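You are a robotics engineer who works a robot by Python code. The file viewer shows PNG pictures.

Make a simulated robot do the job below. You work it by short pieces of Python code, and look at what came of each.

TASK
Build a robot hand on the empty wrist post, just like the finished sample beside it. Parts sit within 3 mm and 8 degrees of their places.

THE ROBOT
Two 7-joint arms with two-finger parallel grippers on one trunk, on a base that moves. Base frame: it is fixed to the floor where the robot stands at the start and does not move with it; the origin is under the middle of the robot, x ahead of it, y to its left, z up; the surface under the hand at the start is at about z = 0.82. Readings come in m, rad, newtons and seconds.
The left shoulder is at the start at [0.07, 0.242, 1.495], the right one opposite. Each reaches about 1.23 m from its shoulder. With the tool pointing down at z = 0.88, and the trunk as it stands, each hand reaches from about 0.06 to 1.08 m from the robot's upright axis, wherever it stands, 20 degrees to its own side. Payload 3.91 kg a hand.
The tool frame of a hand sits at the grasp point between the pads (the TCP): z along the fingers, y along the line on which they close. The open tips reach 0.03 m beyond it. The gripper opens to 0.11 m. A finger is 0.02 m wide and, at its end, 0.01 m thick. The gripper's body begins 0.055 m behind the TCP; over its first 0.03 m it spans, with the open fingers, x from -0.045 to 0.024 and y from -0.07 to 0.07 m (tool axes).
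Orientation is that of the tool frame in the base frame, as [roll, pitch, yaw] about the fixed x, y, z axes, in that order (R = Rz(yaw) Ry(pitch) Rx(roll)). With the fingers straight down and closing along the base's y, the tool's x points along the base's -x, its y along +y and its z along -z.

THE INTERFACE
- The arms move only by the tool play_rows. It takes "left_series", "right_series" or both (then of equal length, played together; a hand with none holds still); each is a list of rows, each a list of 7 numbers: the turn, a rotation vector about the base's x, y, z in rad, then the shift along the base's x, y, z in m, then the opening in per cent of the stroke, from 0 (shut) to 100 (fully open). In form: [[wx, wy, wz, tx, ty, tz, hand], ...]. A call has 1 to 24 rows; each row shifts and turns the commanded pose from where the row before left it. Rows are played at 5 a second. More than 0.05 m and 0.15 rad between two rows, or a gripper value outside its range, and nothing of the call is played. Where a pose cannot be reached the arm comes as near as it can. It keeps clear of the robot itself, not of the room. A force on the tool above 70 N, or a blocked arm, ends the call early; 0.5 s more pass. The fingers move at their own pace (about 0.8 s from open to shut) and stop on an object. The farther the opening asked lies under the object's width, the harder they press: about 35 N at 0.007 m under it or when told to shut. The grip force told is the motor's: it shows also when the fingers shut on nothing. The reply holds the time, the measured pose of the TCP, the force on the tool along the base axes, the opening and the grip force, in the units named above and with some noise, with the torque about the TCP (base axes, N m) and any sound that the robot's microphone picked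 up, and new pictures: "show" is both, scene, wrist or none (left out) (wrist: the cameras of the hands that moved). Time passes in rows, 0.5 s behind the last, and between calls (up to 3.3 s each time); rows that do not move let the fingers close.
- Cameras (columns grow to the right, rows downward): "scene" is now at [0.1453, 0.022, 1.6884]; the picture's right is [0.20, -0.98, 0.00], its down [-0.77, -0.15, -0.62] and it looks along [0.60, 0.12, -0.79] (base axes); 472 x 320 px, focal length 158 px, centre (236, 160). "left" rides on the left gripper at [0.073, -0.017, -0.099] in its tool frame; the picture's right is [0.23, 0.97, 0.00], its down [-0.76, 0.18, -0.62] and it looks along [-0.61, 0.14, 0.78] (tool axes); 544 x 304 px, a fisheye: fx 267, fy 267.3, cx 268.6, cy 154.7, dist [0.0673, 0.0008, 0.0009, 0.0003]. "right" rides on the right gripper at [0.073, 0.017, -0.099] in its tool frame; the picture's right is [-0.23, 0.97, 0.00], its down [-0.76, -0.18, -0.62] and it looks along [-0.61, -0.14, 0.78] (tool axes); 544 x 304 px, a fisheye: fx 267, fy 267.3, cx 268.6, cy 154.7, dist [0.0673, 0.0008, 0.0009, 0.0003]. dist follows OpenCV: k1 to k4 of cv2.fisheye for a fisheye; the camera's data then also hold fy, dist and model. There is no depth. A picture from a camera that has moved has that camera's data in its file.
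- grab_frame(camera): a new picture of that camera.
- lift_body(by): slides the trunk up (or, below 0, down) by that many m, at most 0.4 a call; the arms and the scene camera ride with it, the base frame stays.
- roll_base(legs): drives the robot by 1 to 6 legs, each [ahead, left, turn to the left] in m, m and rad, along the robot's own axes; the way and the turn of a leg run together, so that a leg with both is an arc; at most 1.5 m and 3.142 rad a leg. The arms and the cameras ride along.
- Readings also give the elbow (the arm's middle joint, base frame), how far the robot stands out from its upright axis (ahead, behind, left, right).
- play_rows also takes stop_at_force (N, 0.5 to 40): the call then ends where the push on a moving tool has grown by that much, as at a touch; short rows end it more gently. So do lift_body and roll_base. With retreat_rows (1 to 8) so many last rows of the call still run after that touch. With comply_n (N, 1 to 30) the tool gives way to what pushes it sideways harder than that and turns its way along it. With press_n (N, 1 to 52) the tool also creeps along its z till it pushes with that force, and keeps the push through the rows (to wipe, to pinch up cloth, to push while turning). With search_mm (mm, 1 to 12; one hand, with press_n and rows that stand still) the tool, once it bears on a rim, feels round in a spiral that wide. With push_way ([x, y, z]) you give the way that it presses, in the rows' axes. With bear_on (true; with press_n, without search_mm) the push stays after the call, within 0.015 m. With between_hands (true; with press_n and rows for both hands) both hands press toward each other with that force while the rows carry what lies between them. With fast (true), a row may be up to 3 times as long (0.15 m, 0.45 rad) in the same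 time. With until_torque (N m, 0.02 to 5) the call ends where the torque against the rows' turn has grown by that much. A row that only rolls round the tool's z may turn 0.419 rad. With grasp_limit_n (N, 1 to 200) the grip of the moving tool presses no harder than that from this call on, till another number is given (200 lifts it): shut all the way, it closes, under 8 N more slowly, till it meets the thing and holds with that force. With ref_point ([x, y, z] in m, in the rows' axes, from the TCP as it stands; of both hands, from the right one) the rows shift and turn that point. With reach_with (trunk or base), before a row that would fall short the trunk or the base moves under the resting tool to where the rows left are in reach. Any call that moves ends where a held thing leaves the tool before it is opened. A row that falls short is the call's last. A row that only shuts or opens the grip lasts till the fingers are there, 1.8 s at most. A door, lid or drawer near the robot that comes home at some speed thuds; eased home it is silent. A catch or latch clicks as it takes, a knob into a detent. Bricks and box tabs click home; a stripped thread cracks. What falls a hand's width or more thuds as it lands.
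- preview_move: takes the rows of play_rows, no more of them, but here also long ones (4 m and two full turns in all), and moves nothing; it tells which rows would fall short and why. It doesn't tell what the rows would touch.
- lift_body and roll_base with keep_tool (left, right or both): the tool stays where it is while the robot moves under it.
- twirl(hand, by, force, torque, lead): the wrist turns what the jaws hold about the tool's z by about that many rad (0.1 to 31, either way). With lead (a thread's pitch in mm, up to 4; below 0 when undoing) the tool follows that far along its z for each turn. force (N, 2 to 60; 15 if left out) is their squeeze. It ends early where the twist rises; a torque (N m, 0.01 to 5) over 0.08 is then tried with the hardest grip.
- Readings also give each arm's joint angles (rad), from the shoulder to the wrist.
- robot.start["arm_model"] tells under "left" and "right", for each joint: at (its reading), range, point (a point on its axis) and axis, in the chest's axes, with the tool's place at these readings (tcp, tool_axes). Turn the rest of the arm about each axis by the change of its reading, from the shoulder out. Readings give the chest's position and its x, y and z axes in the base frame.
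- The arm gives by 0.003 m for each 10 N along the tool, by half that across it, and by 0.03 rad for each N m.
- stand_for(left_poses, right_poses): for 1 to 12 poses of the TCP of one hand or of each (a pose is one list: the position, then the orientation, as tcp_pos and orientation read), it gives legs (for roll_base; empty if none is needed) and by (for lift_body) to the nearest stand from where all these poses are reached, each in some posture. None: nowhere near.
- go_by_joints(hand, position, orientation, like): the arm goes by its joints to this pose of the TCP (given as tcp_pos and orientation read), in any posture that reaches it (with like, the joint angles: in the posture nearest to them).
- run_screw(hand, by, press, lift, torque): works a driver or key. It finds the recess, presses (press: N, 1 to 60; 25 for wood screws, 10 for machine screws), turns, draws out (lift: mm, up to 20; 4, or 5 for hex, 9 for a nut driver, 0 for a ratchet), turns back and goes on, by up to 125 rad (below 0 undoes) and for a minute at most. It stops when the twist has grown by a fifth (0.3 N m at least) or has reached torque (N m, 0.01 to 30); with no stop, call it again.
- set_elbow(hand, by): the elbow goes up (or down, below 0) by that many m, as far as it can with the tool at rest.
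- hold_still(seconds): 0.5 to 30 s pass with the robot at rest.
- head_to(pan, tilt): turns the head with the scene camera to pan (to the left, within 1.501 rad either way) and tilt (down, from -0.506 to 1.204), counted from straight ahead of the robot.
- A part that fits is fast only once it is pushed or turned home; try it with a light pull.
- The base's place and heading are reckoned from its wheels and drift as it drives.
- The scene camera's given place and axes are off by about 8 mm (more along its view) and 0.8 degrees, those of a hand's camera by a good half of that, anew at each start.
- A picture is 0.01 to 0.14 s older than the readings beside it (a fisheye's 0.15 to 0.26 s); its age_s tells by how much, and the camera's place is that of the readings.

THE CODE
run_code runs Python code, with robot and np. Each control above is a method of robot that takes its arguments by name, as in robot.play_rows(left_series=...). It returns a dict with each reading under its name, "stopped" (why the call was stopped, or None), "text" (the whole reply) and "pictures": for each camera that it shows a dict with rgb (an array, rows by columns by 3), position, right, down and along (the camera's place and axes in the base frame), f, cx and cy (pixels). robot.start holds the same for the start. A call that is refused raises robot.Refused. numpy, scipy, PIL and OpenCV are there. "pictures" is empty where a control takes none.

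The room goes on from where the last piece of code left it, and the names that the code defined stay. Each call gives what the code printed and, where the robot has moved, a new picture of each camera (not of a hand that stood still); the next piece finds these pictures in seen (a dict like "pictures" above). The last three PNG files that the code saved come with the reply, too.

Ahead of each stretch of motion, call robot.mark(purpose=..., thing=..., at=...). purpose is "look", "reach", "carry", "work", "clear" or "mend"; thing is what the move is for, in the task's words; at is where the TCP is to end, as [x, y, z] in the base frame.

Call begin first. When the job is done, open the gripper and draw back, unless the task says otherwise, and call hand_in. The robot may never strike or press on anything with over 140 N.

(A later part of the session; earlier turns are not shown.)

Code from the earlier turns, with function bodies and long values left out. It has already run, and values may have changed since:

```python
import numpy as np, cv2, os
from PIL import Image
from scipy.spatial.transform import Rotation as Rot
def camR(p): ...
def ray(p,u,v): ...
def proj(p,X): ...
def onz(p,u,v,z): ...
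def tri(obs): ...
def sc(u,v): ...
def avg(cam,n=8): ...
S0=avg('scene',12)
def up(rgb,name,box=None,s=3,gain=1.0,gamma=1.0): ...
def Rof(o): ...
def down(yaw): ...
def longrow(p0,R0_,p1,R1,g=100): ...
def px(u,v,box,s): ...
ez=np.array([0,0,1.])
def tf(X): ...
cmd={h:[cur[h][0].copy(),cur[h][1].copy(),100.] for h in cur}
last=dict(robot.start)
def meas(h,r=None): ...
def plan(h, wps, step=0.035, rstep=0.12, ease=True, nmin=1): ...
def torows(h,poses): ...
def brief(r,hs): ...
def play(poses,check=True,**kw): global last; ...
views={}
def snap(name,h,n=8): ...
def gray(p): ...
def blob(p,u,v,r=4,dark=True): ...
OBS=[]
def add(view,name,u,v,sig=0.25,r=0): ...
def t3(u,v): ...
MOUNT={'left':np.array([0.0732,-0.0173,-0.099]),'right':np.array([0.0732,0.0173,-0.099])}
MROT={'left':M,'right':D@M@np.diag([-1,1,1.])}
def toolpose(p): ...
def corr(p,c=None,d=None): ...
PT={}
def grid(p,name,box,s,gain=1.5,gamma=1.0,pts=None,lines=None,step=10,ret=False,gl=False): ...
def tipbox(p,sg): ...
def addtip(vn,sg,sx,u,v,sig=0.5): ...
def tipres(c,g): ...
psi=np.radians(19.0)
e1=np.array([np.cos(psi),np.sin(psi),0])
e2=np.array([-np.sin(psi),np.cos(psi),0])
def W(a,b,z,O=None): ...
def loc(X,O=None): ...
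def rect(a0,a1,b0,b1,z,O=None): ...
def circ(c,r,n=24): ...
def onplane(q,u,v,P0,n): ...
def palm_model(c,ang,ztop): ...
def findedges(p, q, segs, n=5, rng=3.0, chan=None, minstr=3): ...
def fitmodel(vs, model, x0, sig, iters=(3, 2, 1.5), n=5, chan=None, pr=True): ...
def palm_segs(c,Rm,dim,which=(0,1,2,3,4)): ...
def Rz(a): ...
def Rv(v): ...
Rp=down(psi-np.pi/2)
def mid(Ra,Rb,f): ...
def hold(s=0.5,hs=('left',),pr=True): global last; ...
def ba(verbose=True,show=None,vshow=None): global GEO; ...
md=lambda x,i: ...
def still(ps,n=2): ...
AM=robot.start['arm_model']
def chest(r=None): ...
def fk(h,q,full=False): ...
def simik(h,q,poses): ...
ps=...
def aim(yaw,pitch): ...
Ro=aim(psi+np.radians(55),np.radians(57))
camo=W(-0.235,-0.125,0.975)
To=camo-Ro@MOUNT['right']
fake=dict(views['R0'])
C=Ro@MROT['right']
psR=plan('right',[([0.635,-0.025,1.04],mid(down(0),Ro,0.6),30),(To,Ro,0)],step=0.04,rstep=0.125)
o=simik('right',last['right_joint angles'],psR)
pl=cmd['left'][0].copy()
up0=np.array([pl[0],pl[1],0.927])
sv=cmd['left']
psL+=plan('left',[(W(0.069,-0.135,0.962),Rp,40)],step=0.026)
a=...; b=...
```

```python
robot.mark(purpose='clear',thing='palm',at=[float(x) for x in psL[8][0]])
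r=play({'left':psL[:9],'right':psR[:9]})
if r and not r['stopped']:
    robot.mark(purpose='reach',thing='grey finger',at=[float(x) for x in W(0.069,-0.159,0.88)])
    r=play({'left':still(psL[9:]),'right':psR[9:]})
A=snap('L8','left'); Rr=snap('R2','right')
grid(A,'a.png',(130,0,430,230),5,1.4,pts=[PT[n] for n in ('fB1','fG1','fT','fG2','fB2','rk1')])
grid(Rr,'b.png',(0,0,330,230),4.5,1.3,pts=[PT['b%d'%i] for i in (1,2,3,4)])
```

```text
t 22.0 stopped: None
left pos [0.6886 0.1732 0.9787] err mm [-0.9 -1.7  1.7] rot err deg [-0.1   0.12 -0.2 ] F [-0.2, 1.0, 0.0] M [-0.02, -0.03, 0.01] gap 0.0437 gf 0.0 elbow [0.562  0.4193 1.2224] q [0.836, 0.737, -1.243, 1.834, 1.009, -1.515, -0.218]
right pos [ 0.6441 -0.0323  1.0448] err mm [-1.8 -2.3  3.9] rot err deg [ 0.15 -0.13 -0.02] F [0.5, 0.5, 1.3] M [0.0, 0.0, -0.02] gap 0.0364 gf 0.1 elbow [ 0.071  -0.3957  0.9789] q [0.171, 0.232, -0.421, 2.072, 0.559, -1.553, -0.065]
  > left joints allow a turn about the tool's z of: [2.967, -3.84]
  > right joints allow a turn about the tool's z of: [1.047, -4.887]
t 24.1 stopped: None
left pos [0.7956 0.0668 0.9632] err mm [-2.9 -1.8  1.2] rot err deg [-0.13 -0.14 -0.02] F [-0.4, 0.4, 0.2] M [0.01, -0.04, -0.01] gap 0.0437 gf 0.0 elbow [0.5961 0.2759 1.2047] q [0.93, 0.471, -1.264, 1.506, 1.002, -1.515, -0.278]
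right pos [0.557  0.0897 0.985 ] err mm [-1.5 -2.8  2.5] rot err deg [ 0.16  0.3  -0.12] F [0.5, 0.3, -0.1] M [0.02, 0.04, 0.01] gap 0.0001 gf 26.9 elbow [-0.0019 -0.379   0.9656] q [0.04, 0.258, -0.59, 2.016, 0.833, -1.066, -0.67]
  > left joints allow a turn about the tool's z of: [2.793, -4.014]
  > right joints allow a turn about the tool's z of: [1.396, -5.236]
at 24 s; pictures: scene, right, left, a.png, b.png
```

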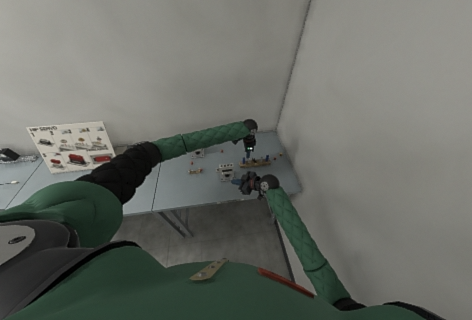

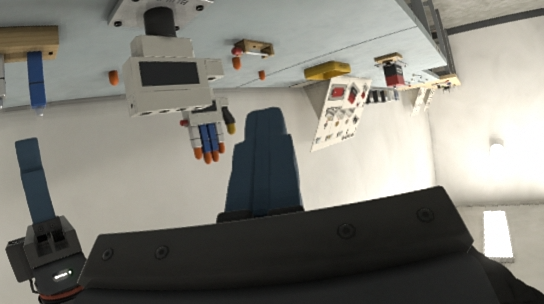

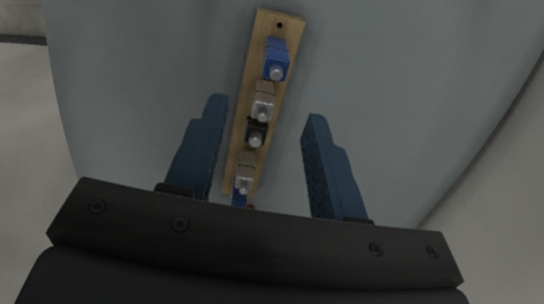

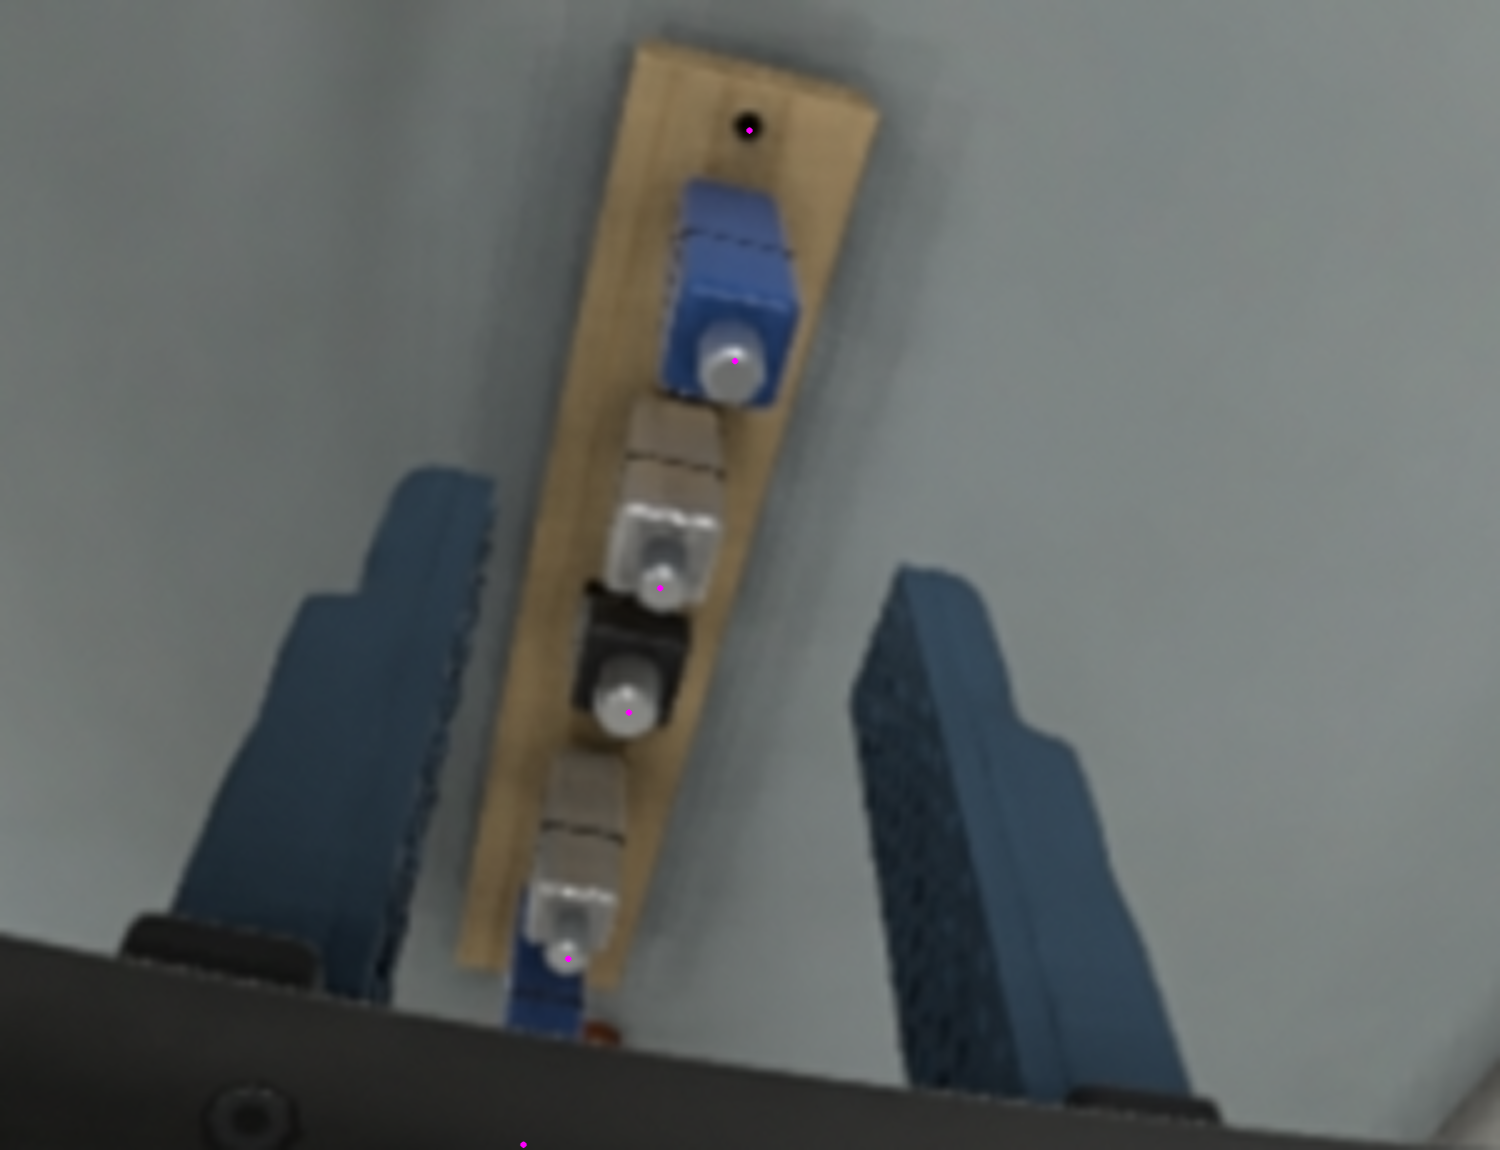

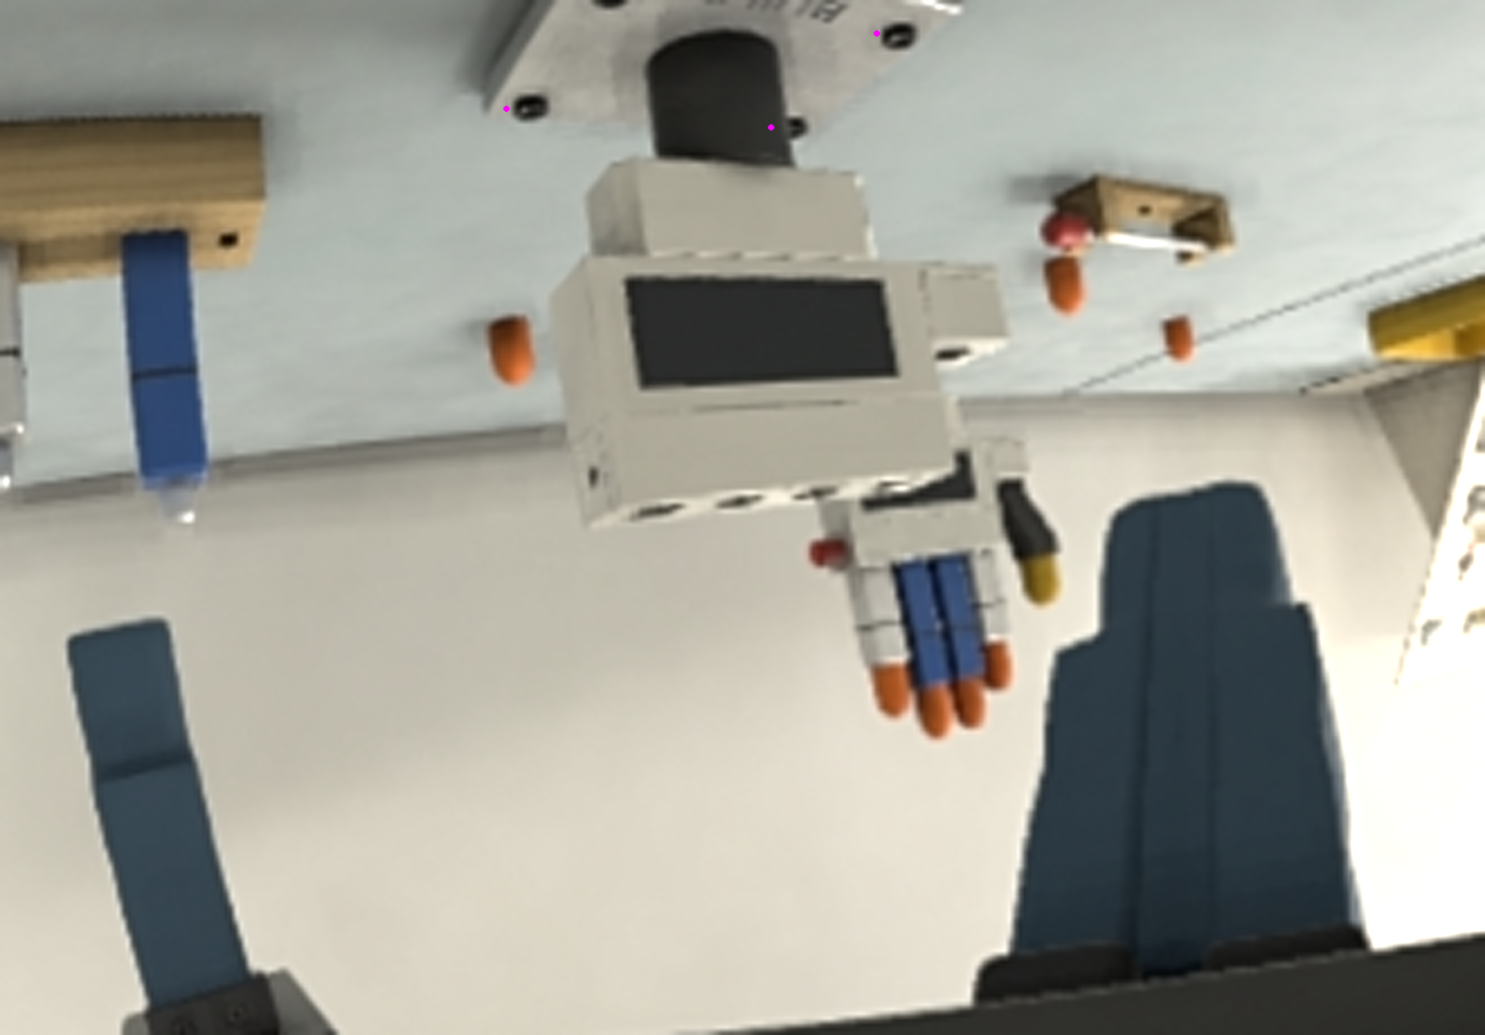

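```python
for n,a in dict(fB1=(731,374),fG1=(660,589),fT=(626,711),fG2=(566,957)).items(): add('L8',n,*px(*a,(130,0),5),sig=0.4)
add('L8','rk1',*px(748,126,(130,0),5),r=5)
add('R2','b2',*px(898,36,(0,0),4.5),r=5,sig=0.4); add('R2','b3',*px(529,107,(0,0),4.5),r=5,sig=0.4); add('R2','rk1',*px(229,240,(0,0),4.5),r=3,sig=0.4); add('R2','cr',*px(1145,209,(0,0),4.5),sig=0.5)
add('R2','fB1',*px(180,517,(0,0),4.5),sig=0.6)
OBS[:]=[o for o in OBS if not(o[0]=='L0' and o[1][0]=='f')]
ba(show=('f','rk','b'))
B=np.mean([PT['b%d'%i] for i in (1,2,3,4)],0); Sm=(PT['s2']+PT['s3'])/2
for n in ('rk1','fB1','fG1','fT','fG2','fB2'): print(n,loc(PT[n]))
def boxl(ca,cb,ha,hb,z0,z1,O=None):
    r0=rect(ca-ha,ca+ha,cb-hb,cb+hb,z0,O); r1=rect(ca-ha,ca+ha,cb-hb,cb+hb,z1,O)
    return [r0,r1]+[[a,b] for a,b in zip(r0[:4],r1[:4])]
ln=[]
for n,h in (('fB1',0.895),('fG1',0.88),('fG2',0.88)):
    l=loc(PT[n]); ln+=boxl(l[0],l[1],0.008,0.0075,0.839,h)
a=grid(views['L8'],None,(220,20,310,205),7,1.5,lines=ln)
b=grid(views['R2'],None,(0,10,70,139),10,1.1,lines=ln)
Image.fromarray(np.hstack([a[:1290],b])).save('a.png')
```

```text
cost 34.0 n 77 geo [0.0095 0.0292] tipres 1.2
left [ 0.33  1.01  0.51  1.04  4.68 -4.31] +- [0.38 0.31 0.81 1.52 2.17 1.67]
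right [ 5.6   1.34 -1.72 -4.19 -5.82 -3.26] +- [0.62 0.51 0.82 2.25 3.44 2.05]
L0 [ 0.07 -0.04  0.18 -0.05 -0.09 -0.16] {}
L1 [-0.06  0.12 -1.08  1.07 -0.24 -1.25] {}
L2 [-0.04 -1.84  0.87  0.25 -0.53 -0.49] {'fB2': [-0.3, -0.7]}
L3 [-1.58  0.1   0.04 -0.5  -0.19  0.9 ] {}
L4 [-1.78 -2.03  1.15  1.14  0.93 -0.07] {}
L5 [-0.44 -0.3  -0.34 -0.2  -0.01  0.27] {}
L6c2 [-0.63  1.01 -0.76  0.36  0.18 -0.29] {}
L8 [-0.24  0.29 -0.16 -0.05  0.09  0.1 ] {}
R0 [ 0.44  0.23  0.18  0.11 -0.2  -0.1 ] {}
R1 [ 0.14  0.45  0.62  0.77 -0.19 -0.  ] {'qc1': [0.23, 0.55]}
R2 [ 1.49 -1.95  0.12 -0.37 -0.52 -0.67] {}
b1 [0.6757 0.132  0.8271] [0.4 0.5 0.9]
b2 [0.6523 0.2002 0.8272] [0.4 0.5 0.9]
b3 [0.7248 0.1489 0.8271] [0.4 0.5 0.9]
b4 [0.7015 0.217  0.8271] [0.4 0.5 0.9]
fB1 [0.7939 0.0834 0.9062] [0.5 0.6 1. ]
fB2 [ 0.8444 -0.0675  0.9065] [0.7 0.7 1.3]
fG1 [0.8067 0.0452 0.892 ] [0.7 1.1 1.9]
fG2 [ 0.8327 -0.0301  0.892 ] [0.6 0.6 1.1]
fT [0.8154 0.0206 0.8876] [0.5 0.6 1.1]
rk1 [0.7879 0.1005 0.8406] [0.5 0.5 0.9]
rk1 [ 0.0698 -0.1024  0.8406]
fB1 [ 0.0699 -0.1204  0.9062]
fG1 [ 0.0696 -0.1608  0.892 ]
fT [ 0.0698 -0.1868  0.8876]
fG2 [ 0.0697 -0.2405  0.892 ]
fB2 [ 0.0685 -0.2796  0.9065]
at 24 s; pictures: a.png
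```

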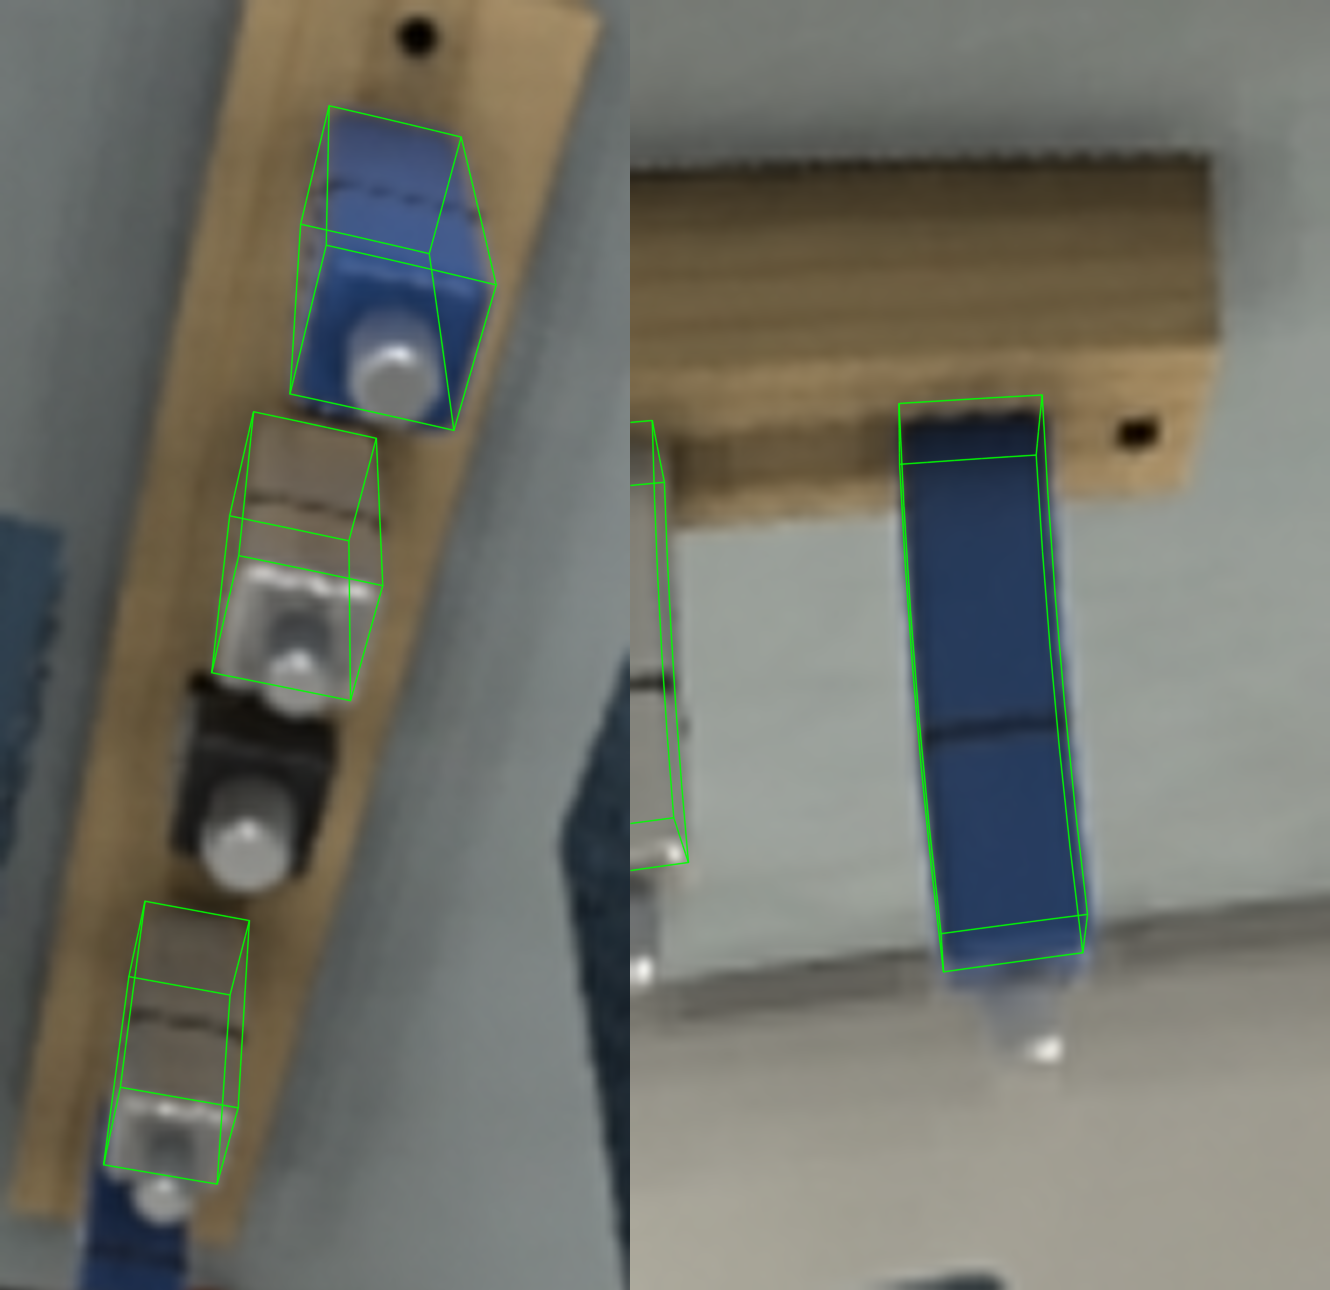

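```python
q=corr(views['L8']); off=cmd['left'][0]-q['T']; print('off',off,np.degrees(Rot.from_matrix(q['RT']@Rp.T).as_rotvec()))
tg=W(0.0697,-0.1605,0.882)+off
ps=plan('left',[(tg+0.05*ez+0.002*e2,Rp,34),(tg,Rp,28)],step=0.02)
ps+=[(tg,Rp,28),(tg,Rp,0)]
r=play({'left':ps})
A=snap('L9','left'); print(loc(toolpose(A)[0]))
grid(A,'a.png',(170,0,390,230),5,1.4)
```

```text
off [ 0.0016  0.0009 -0.0018] [-0.0834 -0.1241  0.0509]
t 26.4 stopped: None
left pos [0.8061 0.046  0.8812] err mm [-2.2 -0.4  1. ] rot err deg [-0.15 -0.09 -0.14] F [0.6, 0.4, 0.6] M [0.0, -0.02, -0.01] gap 0.015 gf 35.5 elbow [0.582  0.2393 1.1734] q [0.878, 0.387, -1.288, 1.342, 0.948, -1.414, -0.328]
  > left joints allow a turn about the tool's z of: [2.793, -3.84]
[ 0.0692 -0.1602  0.8813]
at 26 s; pictures: scene, left, a.png
```

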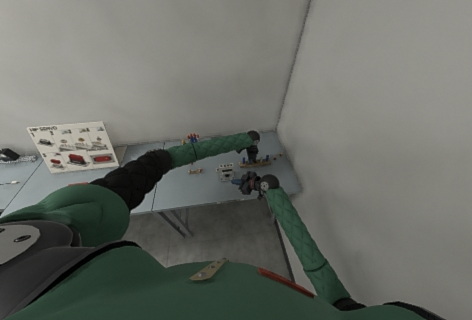

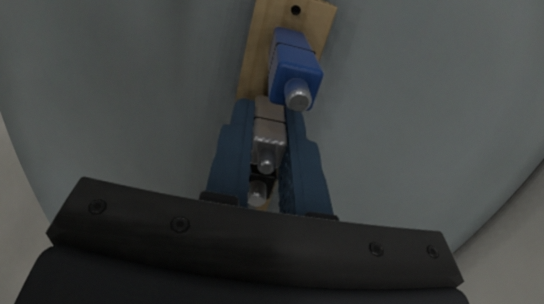

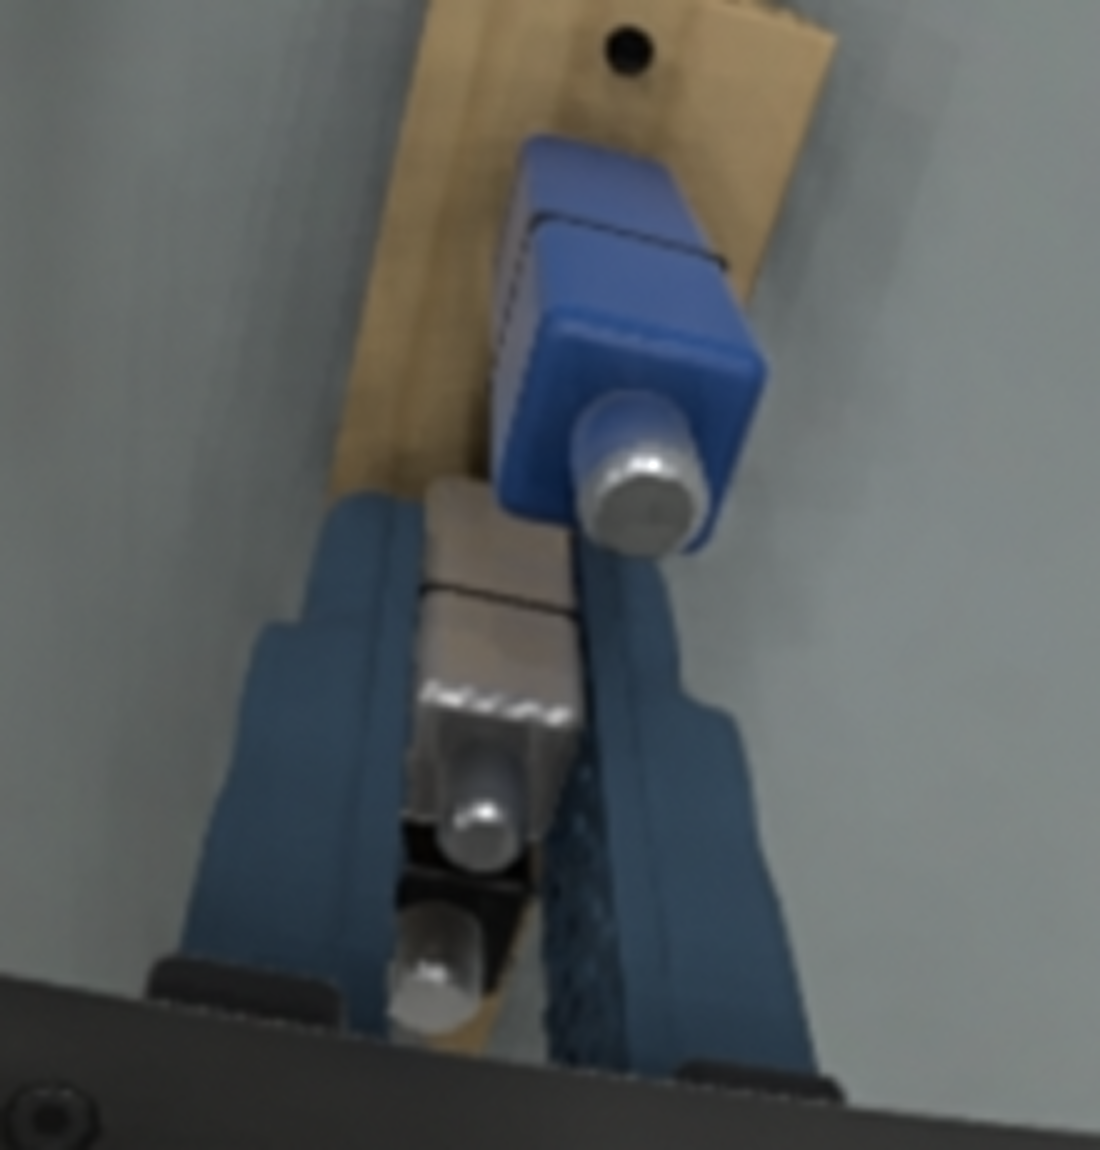

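```python
robot.mark(purpose='carry',thing='grey finger',at=[float(x) for x in W(0,-0.03,0.972)])
def chain(h,legs):
    sv=cmd[h]; out=[]
    for wps,kw in legs:
        out+=plan(h,wps,**kw); cmd[h]=list(out[-1])
    cmd[h]=sv; return out
p0=cmd['left'][0].copy()
ps=chain('left',[([(p0+0.024*ez,Rp,0)],dict(step=0.012,ease=False)),([(p0+0.085*ez,Rp,0),(W(0.02,-0.07,1.008)+off,Rp,0),(W(0,-0.03,0.999)+off,Rp,0)],dict(step=0.035))])
r=play({'left':still(ps)})
A=snap('L10','left'); Rr=snap('R3','right'); print(loc(toolpose(A)[0]))
grid(A,'a.png',(190,0,370,210),6,1.5)
grid(Rr,'b.png',(90,0,260,210),6,1.15)
```

```text
t 29.2 stopped: None
left pos [0.6981 0.1437 0.9986] err mm [-1.8 -3.4  1.4] rot err deg [-0.15 -0.09 -0.14] F [0.1, -0.5, -0.2] M [-0.01, 0.01, -0.01] gap 0.015 gf 34.5 elbow [0.5717 0.3964 1.2192] q [0.869, 0.691, -1.241, 1.826, 1.021, -1.555, -0.192]
  > left joints allow a turn about the tool's z of: [2.967, -3.665]
[ 0.001  -0.0314  0.9988]
at 29 s; pictures: scene, left, a.png, b.png
```

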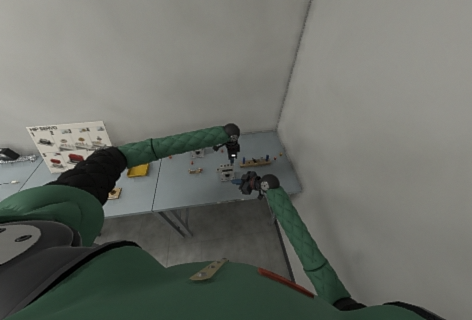

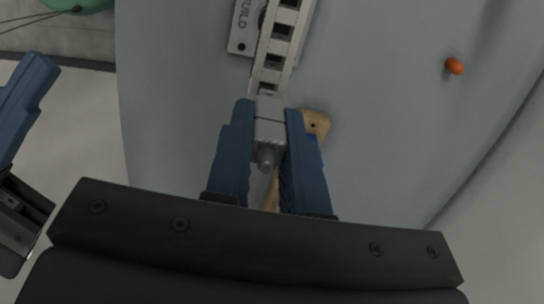

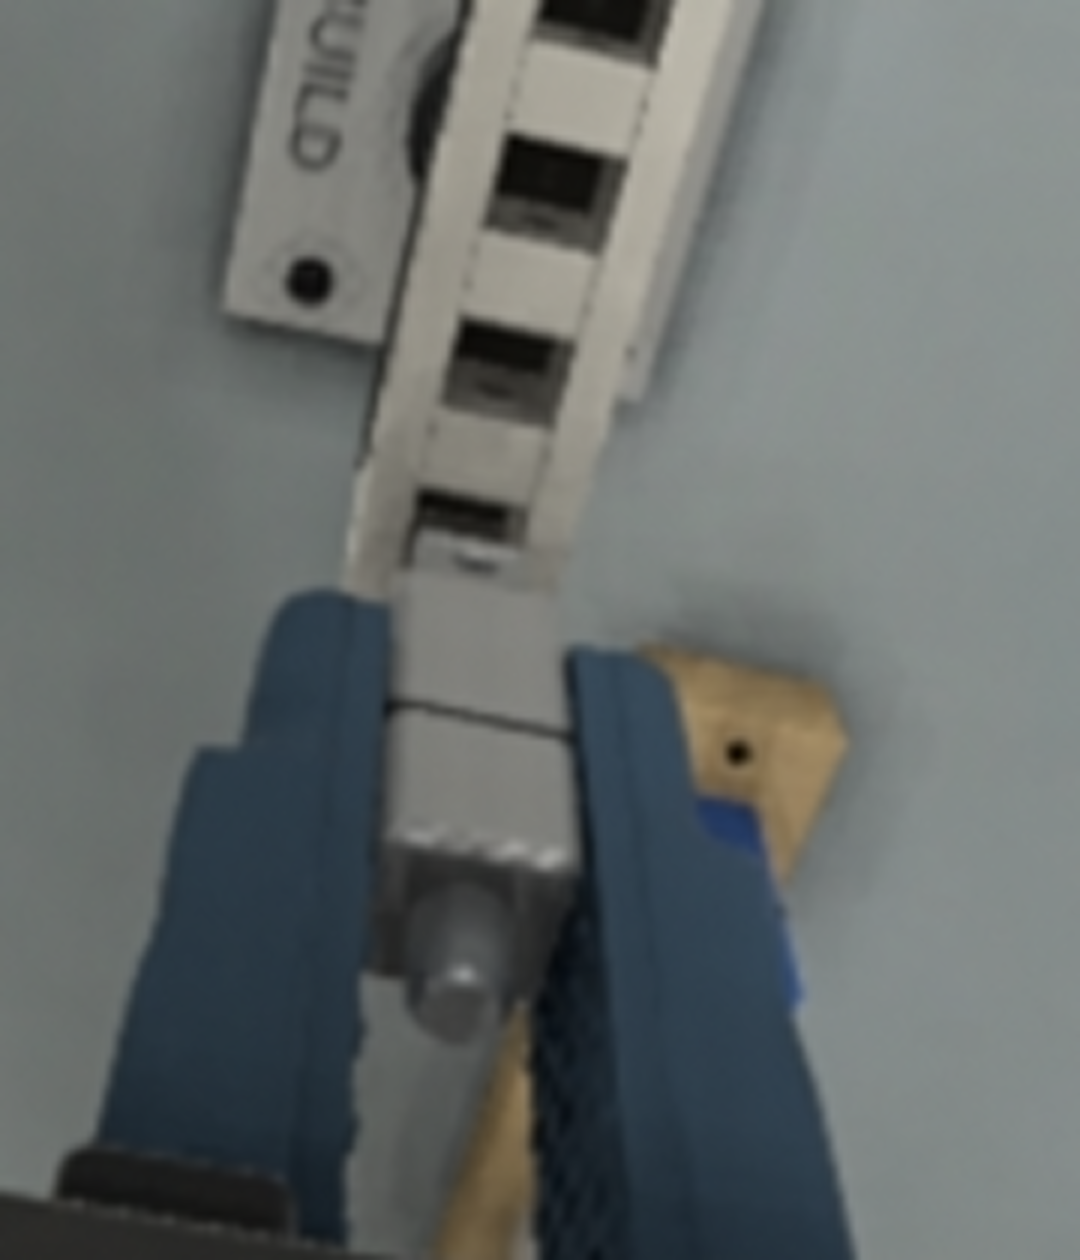

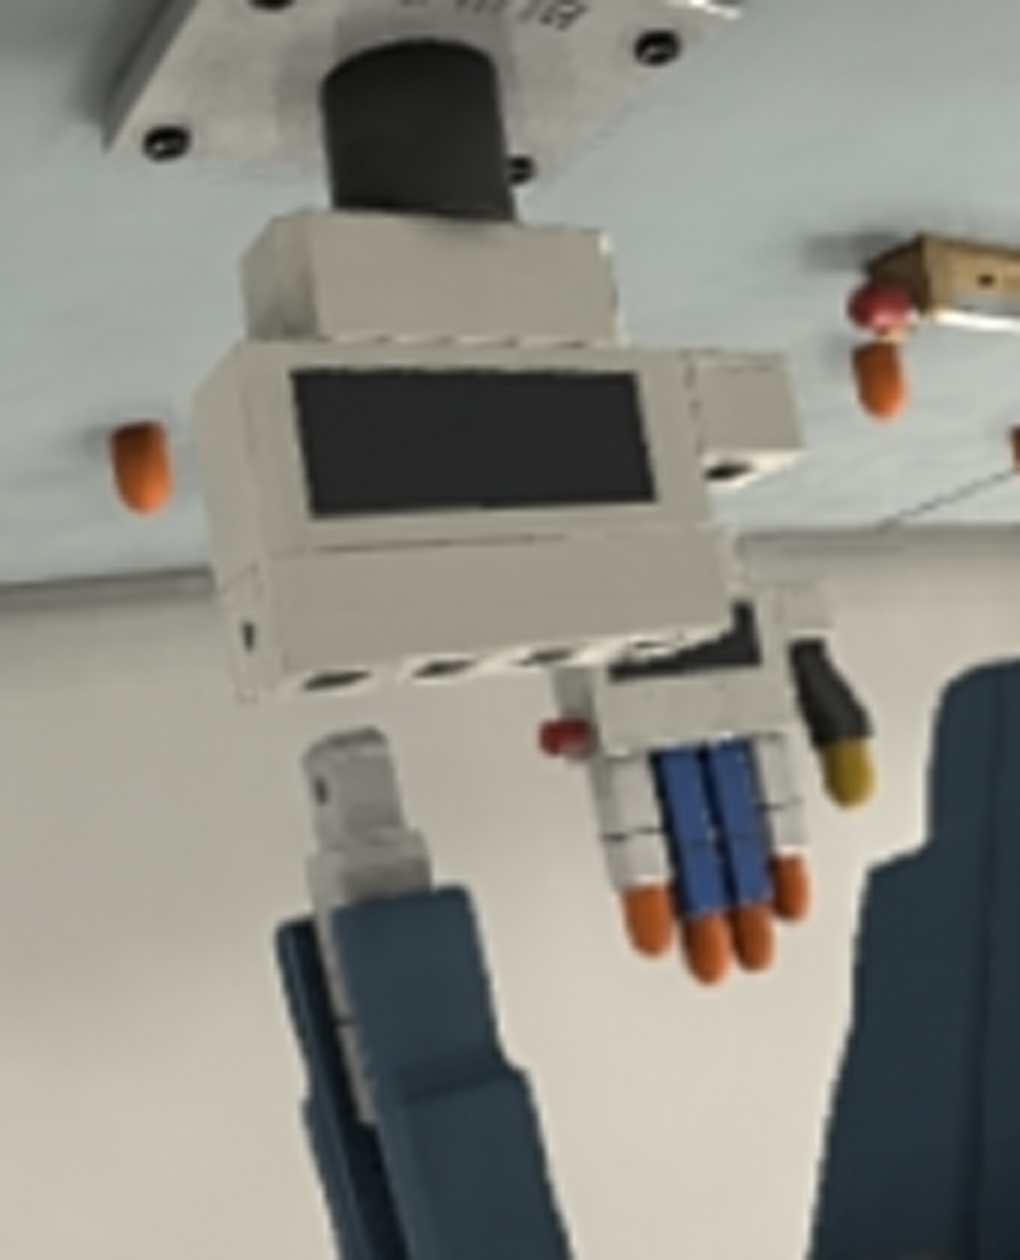

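```python
RP=Rz(psi-np.pi/2); ZT=0.9312; DIM=[0.0052,0.0063,-0.055,-0.032]
PC=W(0,0,ZT)
def shiftcam(q,d):
    q=dict(q); q['position']=q['position']+d; q['T']=q['T']+d; return q
def lockL(p,which,pr=True):
    p.pop('d',None); q=corr(p)
    md=lambda x,i: palm_segs(PC+x[:3],Rv(x[3:6])@RP,DIM,which)
    x=fitmodel([(p,q)],md,[0]*6,np.array([.002,.002,.0007,0.002,0.002,0.01]),pr=pr)
    if pr: print('palm seen off by (e1,e2,z) mm',np.round(tf(x[:3])*1000,2),'rot deg',np.round(np.degrees(x[3:]),2))
    return shiftcam(q,-x[:3])
def pad_segs(c,Rm):
    cs=[c+Rm@np.array([a,-0.0121,z]) for a,z in ((-.0295,-.047),(.034,-.047),(.034,-.0233),(-.0295,-.0233),(-.0295,-.047))]
    return [(a,b,0) for a,b in zip(cs[:-1],cs[1:])]
def lockR(p,pr=True):
    p.pop('d',None); q=corr(p)
    md=lambda x,i: pad_segs(PC+x[:3],RP)
    x=fitmodel([(p,q)],md,-np.array([0.0015,-0.002,0]),np.array([.001,.001,.001]),iters=(4,2,1.5),n=9,pr=pr)
    if pr: print('pad seen off by (e1,e2,z) mm',np.round(tf(x[:3])*1000,2))
    return shiftcam(q,-x[:3])
def draw(p,q,name,box,s,gain=1.4,pts=None,lines=None,gamma=1.0):
    z={k:v for k,v in q.items() if k!='hand'}; z['rgb']=p['rgb']
    return grid(z,name,box,s,gain,gamma,pts=pts,lines=lines)
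qL=lockL(views['L10'],(1,2)); qR=lockR(views['R3'])
print('TCP',loc(qL['T']))
def tbox(q,x,y,hx,hy,z0,z1):
    f=lambda a,b,c:q['T']+q['RT']@np.array([a,b,c])
    rs=[[f(x+a*hx,y+b*hy,z) for a,b in ((-1,-1),(1,-1),(1,1),(-1,1),(-1,-1))] for z in (z0,z1)]
    return rs+[[a,b] for a,b in zip(rs[0][:4],rs[1][:4])]
sock=[s[:2] for s in palm_segs(PC,RP,DIM)]
ln=tbox(qL,0,0,0.008,0.008,-0.001,0.041)+tbox(qL,0,0,0.005,0.006,0.041,0.058)+sock
a=draw(views['L10'],qL,None,(235,50,305,180),10,1.6,lines=ln); b=draw(views['R3'],qR,None,(115,70,195,200),10,1.15,lines=ln+[s[:2] for s in pad_segs(PC,RP)],pts=[W(0,-0.042,ZT-0.009)])
Image.fromarray(np.hstack([a,b])).save('a.png')
```

```text
n [40] rms px 0.11 sd [0.1  0.11 0.48 1.99 2.   4.  ]
palm seen off by (e1,e2,z) mm [ 1.21 -1.31  0.33] rot deg [ 0.    0.   -0.08]
n [36] rms px 0.13 sd [0.39 0.43 0.18]
pad seen off by (e1,e2,z) mm [-1.5   1.81  0.87]
TCP [-0.0002 -0.0301  0.9985]
at 29 s; pictures: a.png
```

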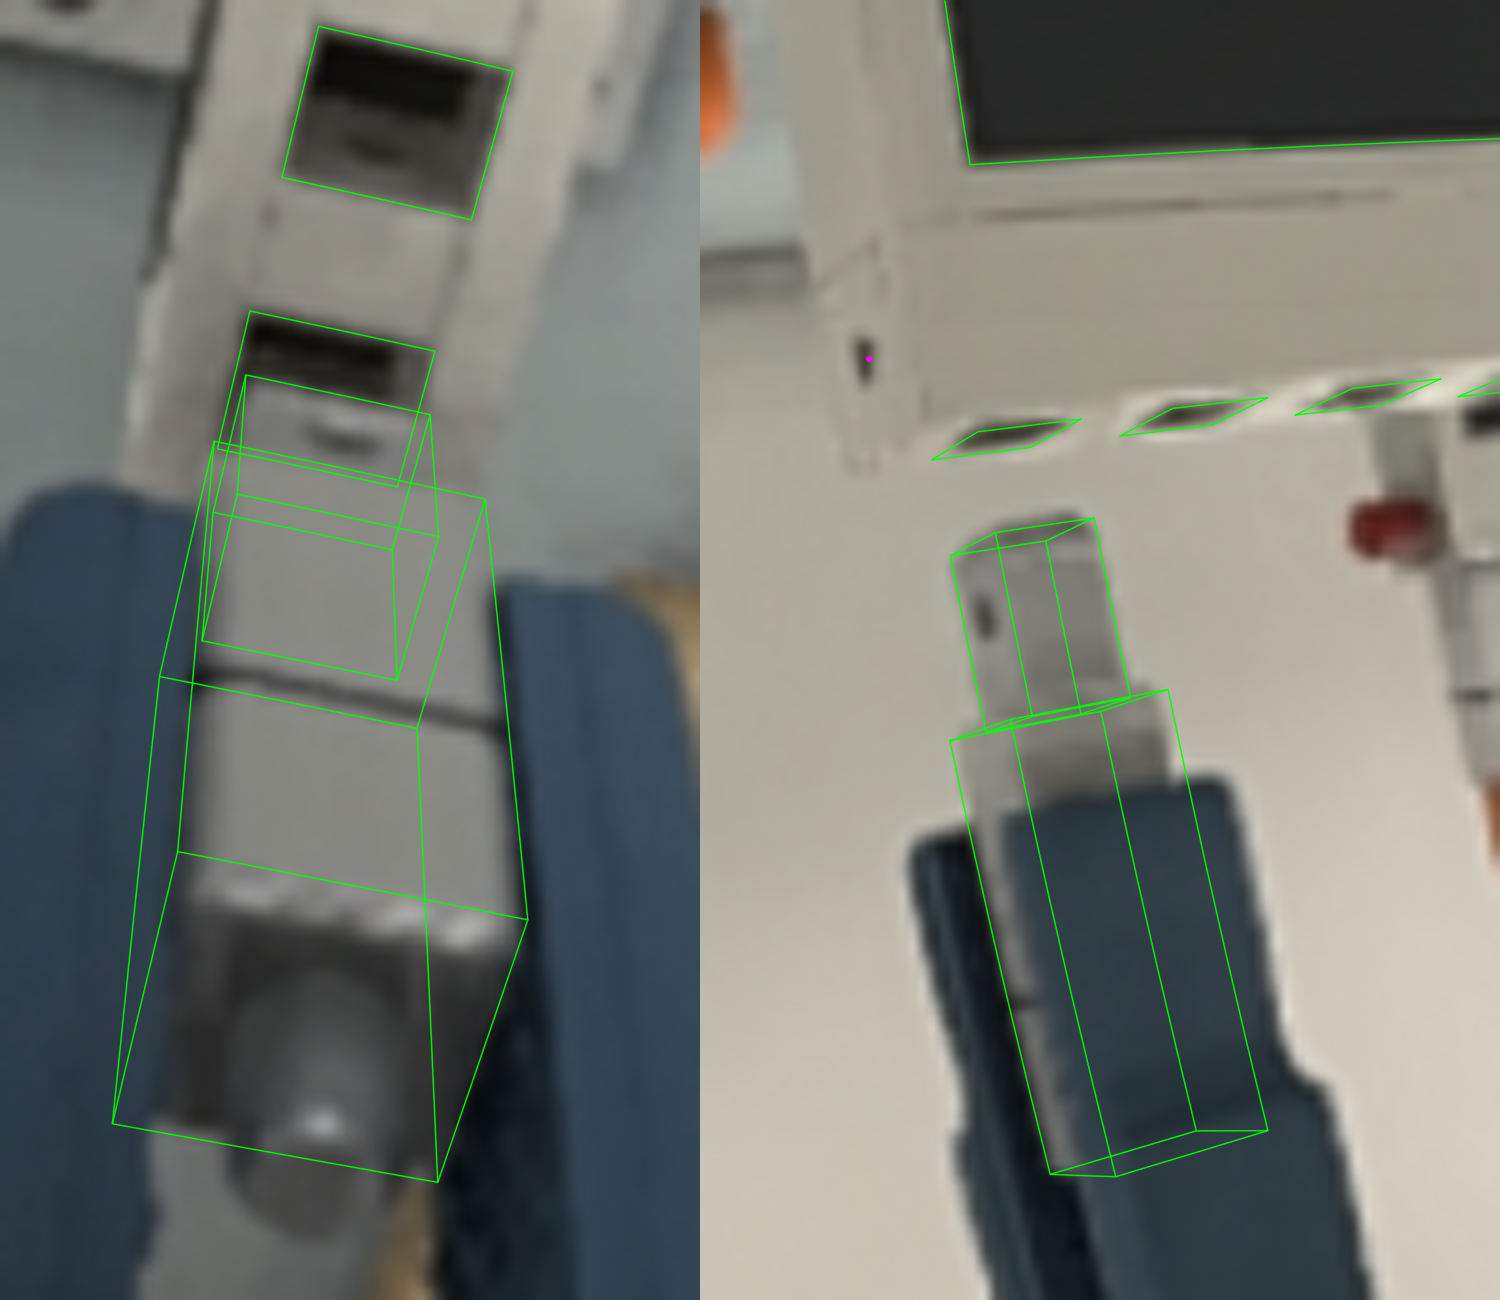

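```python
p0=cmd['left'][0]+0.0002*e1+0.0001*e2
ps=plan('left',[(p0-0.029*ez,Rp,0)],step=0.005,ease=False)
r=play({'left':ps},stop_at_force=8)
print(loc(meas('left')[0]))
Rr=snap('R4','right'); qR=lockR(Rr); draw(Rr,qR,'a.png',(100,50,240,180),8,1.15)
```

```text
t 30.7 stopped: None
left pos [0.6982 0.1439 0.9724] err mm [-1.9 -3.4  4.2] rot err deg [-0.04 -0.05 -0.02] F [-0.8, 1.1, 5.6] M [0.1, 0.09, -0.01] gap 0.015 gf 35.5 elbow [0.5667 0.3932 1.2103] q [0.848, 0.681, -1.253, 1.794, 0.997, -1.527, -0.204]
  > left joints allow a turn about the tool's z of: [2.967, -4.189]
[-0.0009 -0.0321  0.9724]
n [36] rms px 0.14 sd [0.39 0.42 0.18]
pad seen off by (e1,e2,z) mm [-1.49  2.43  1.17]
at 31 s; pictures: scene, left, a.png
```

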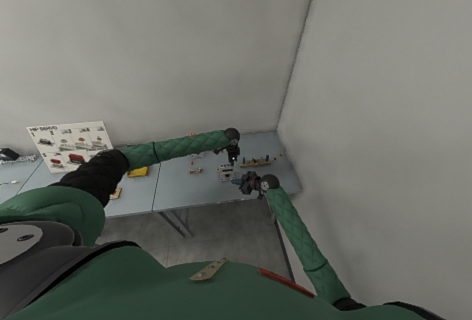

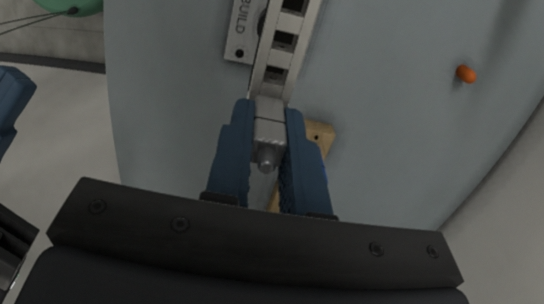

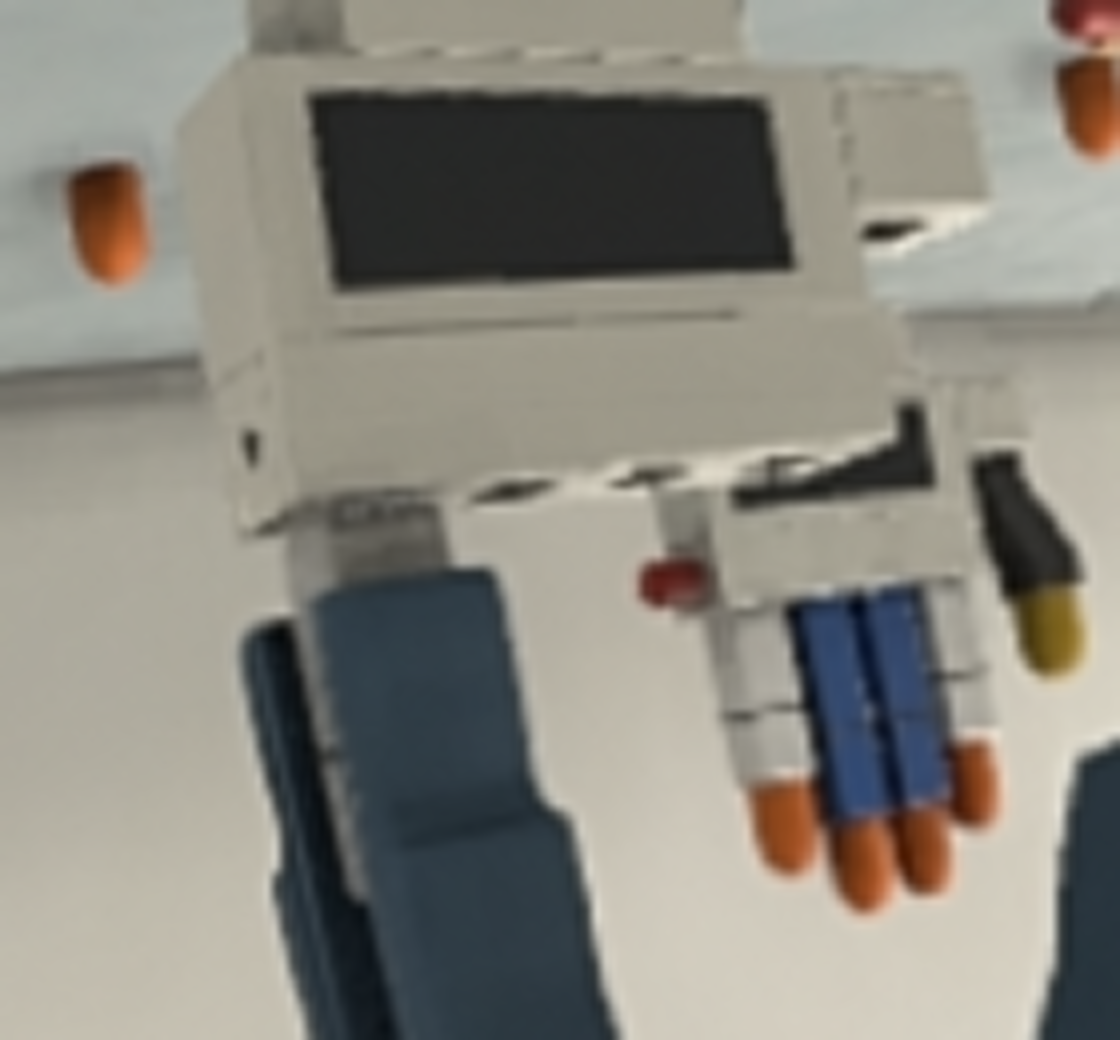

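```python
q8=corr(views['L8']); qR2=lockR(views['R2'])
cpos=q8['position']
def cbox(q,h):
    C=camR(q); f=lambda a,b,c:q['position']+C@np.array([a,b,c])
    rs=[[f(a*h,b*h,z) for a,b in ((-1,-1),(1,-1),(1,1),(-1,1),(-1,-1))] for z in (0,-0.03)]
    return rs+[[a,b] for a,b in zip(rs[0][:4],rs[1][:4])]
draw(views['R2'],qR2,'a.png',(0,130,130,304),7,2.2,pts=[cpos],lines=cbox(q8,0.02)+tbox(q8,-0.0105,0,0.0345,0.07,-0.055,-0.085),gamma=0.7)
S1=avg('scene',8); up(S1['rgb'],'b.png',(200,115,290,205),12,1.6,0.8)
up(S0['rgb'],'c.png',(130,80,200,150),14,1.6,0.8)
```

```text
n [36] rms px 0.13 sd [0.4  0.43 0.18]
pad seen off by (e1,e2,z) mm [-1.96  2.3   1.27]
at 31 s; pictures: a.png, b.png, c.png
```

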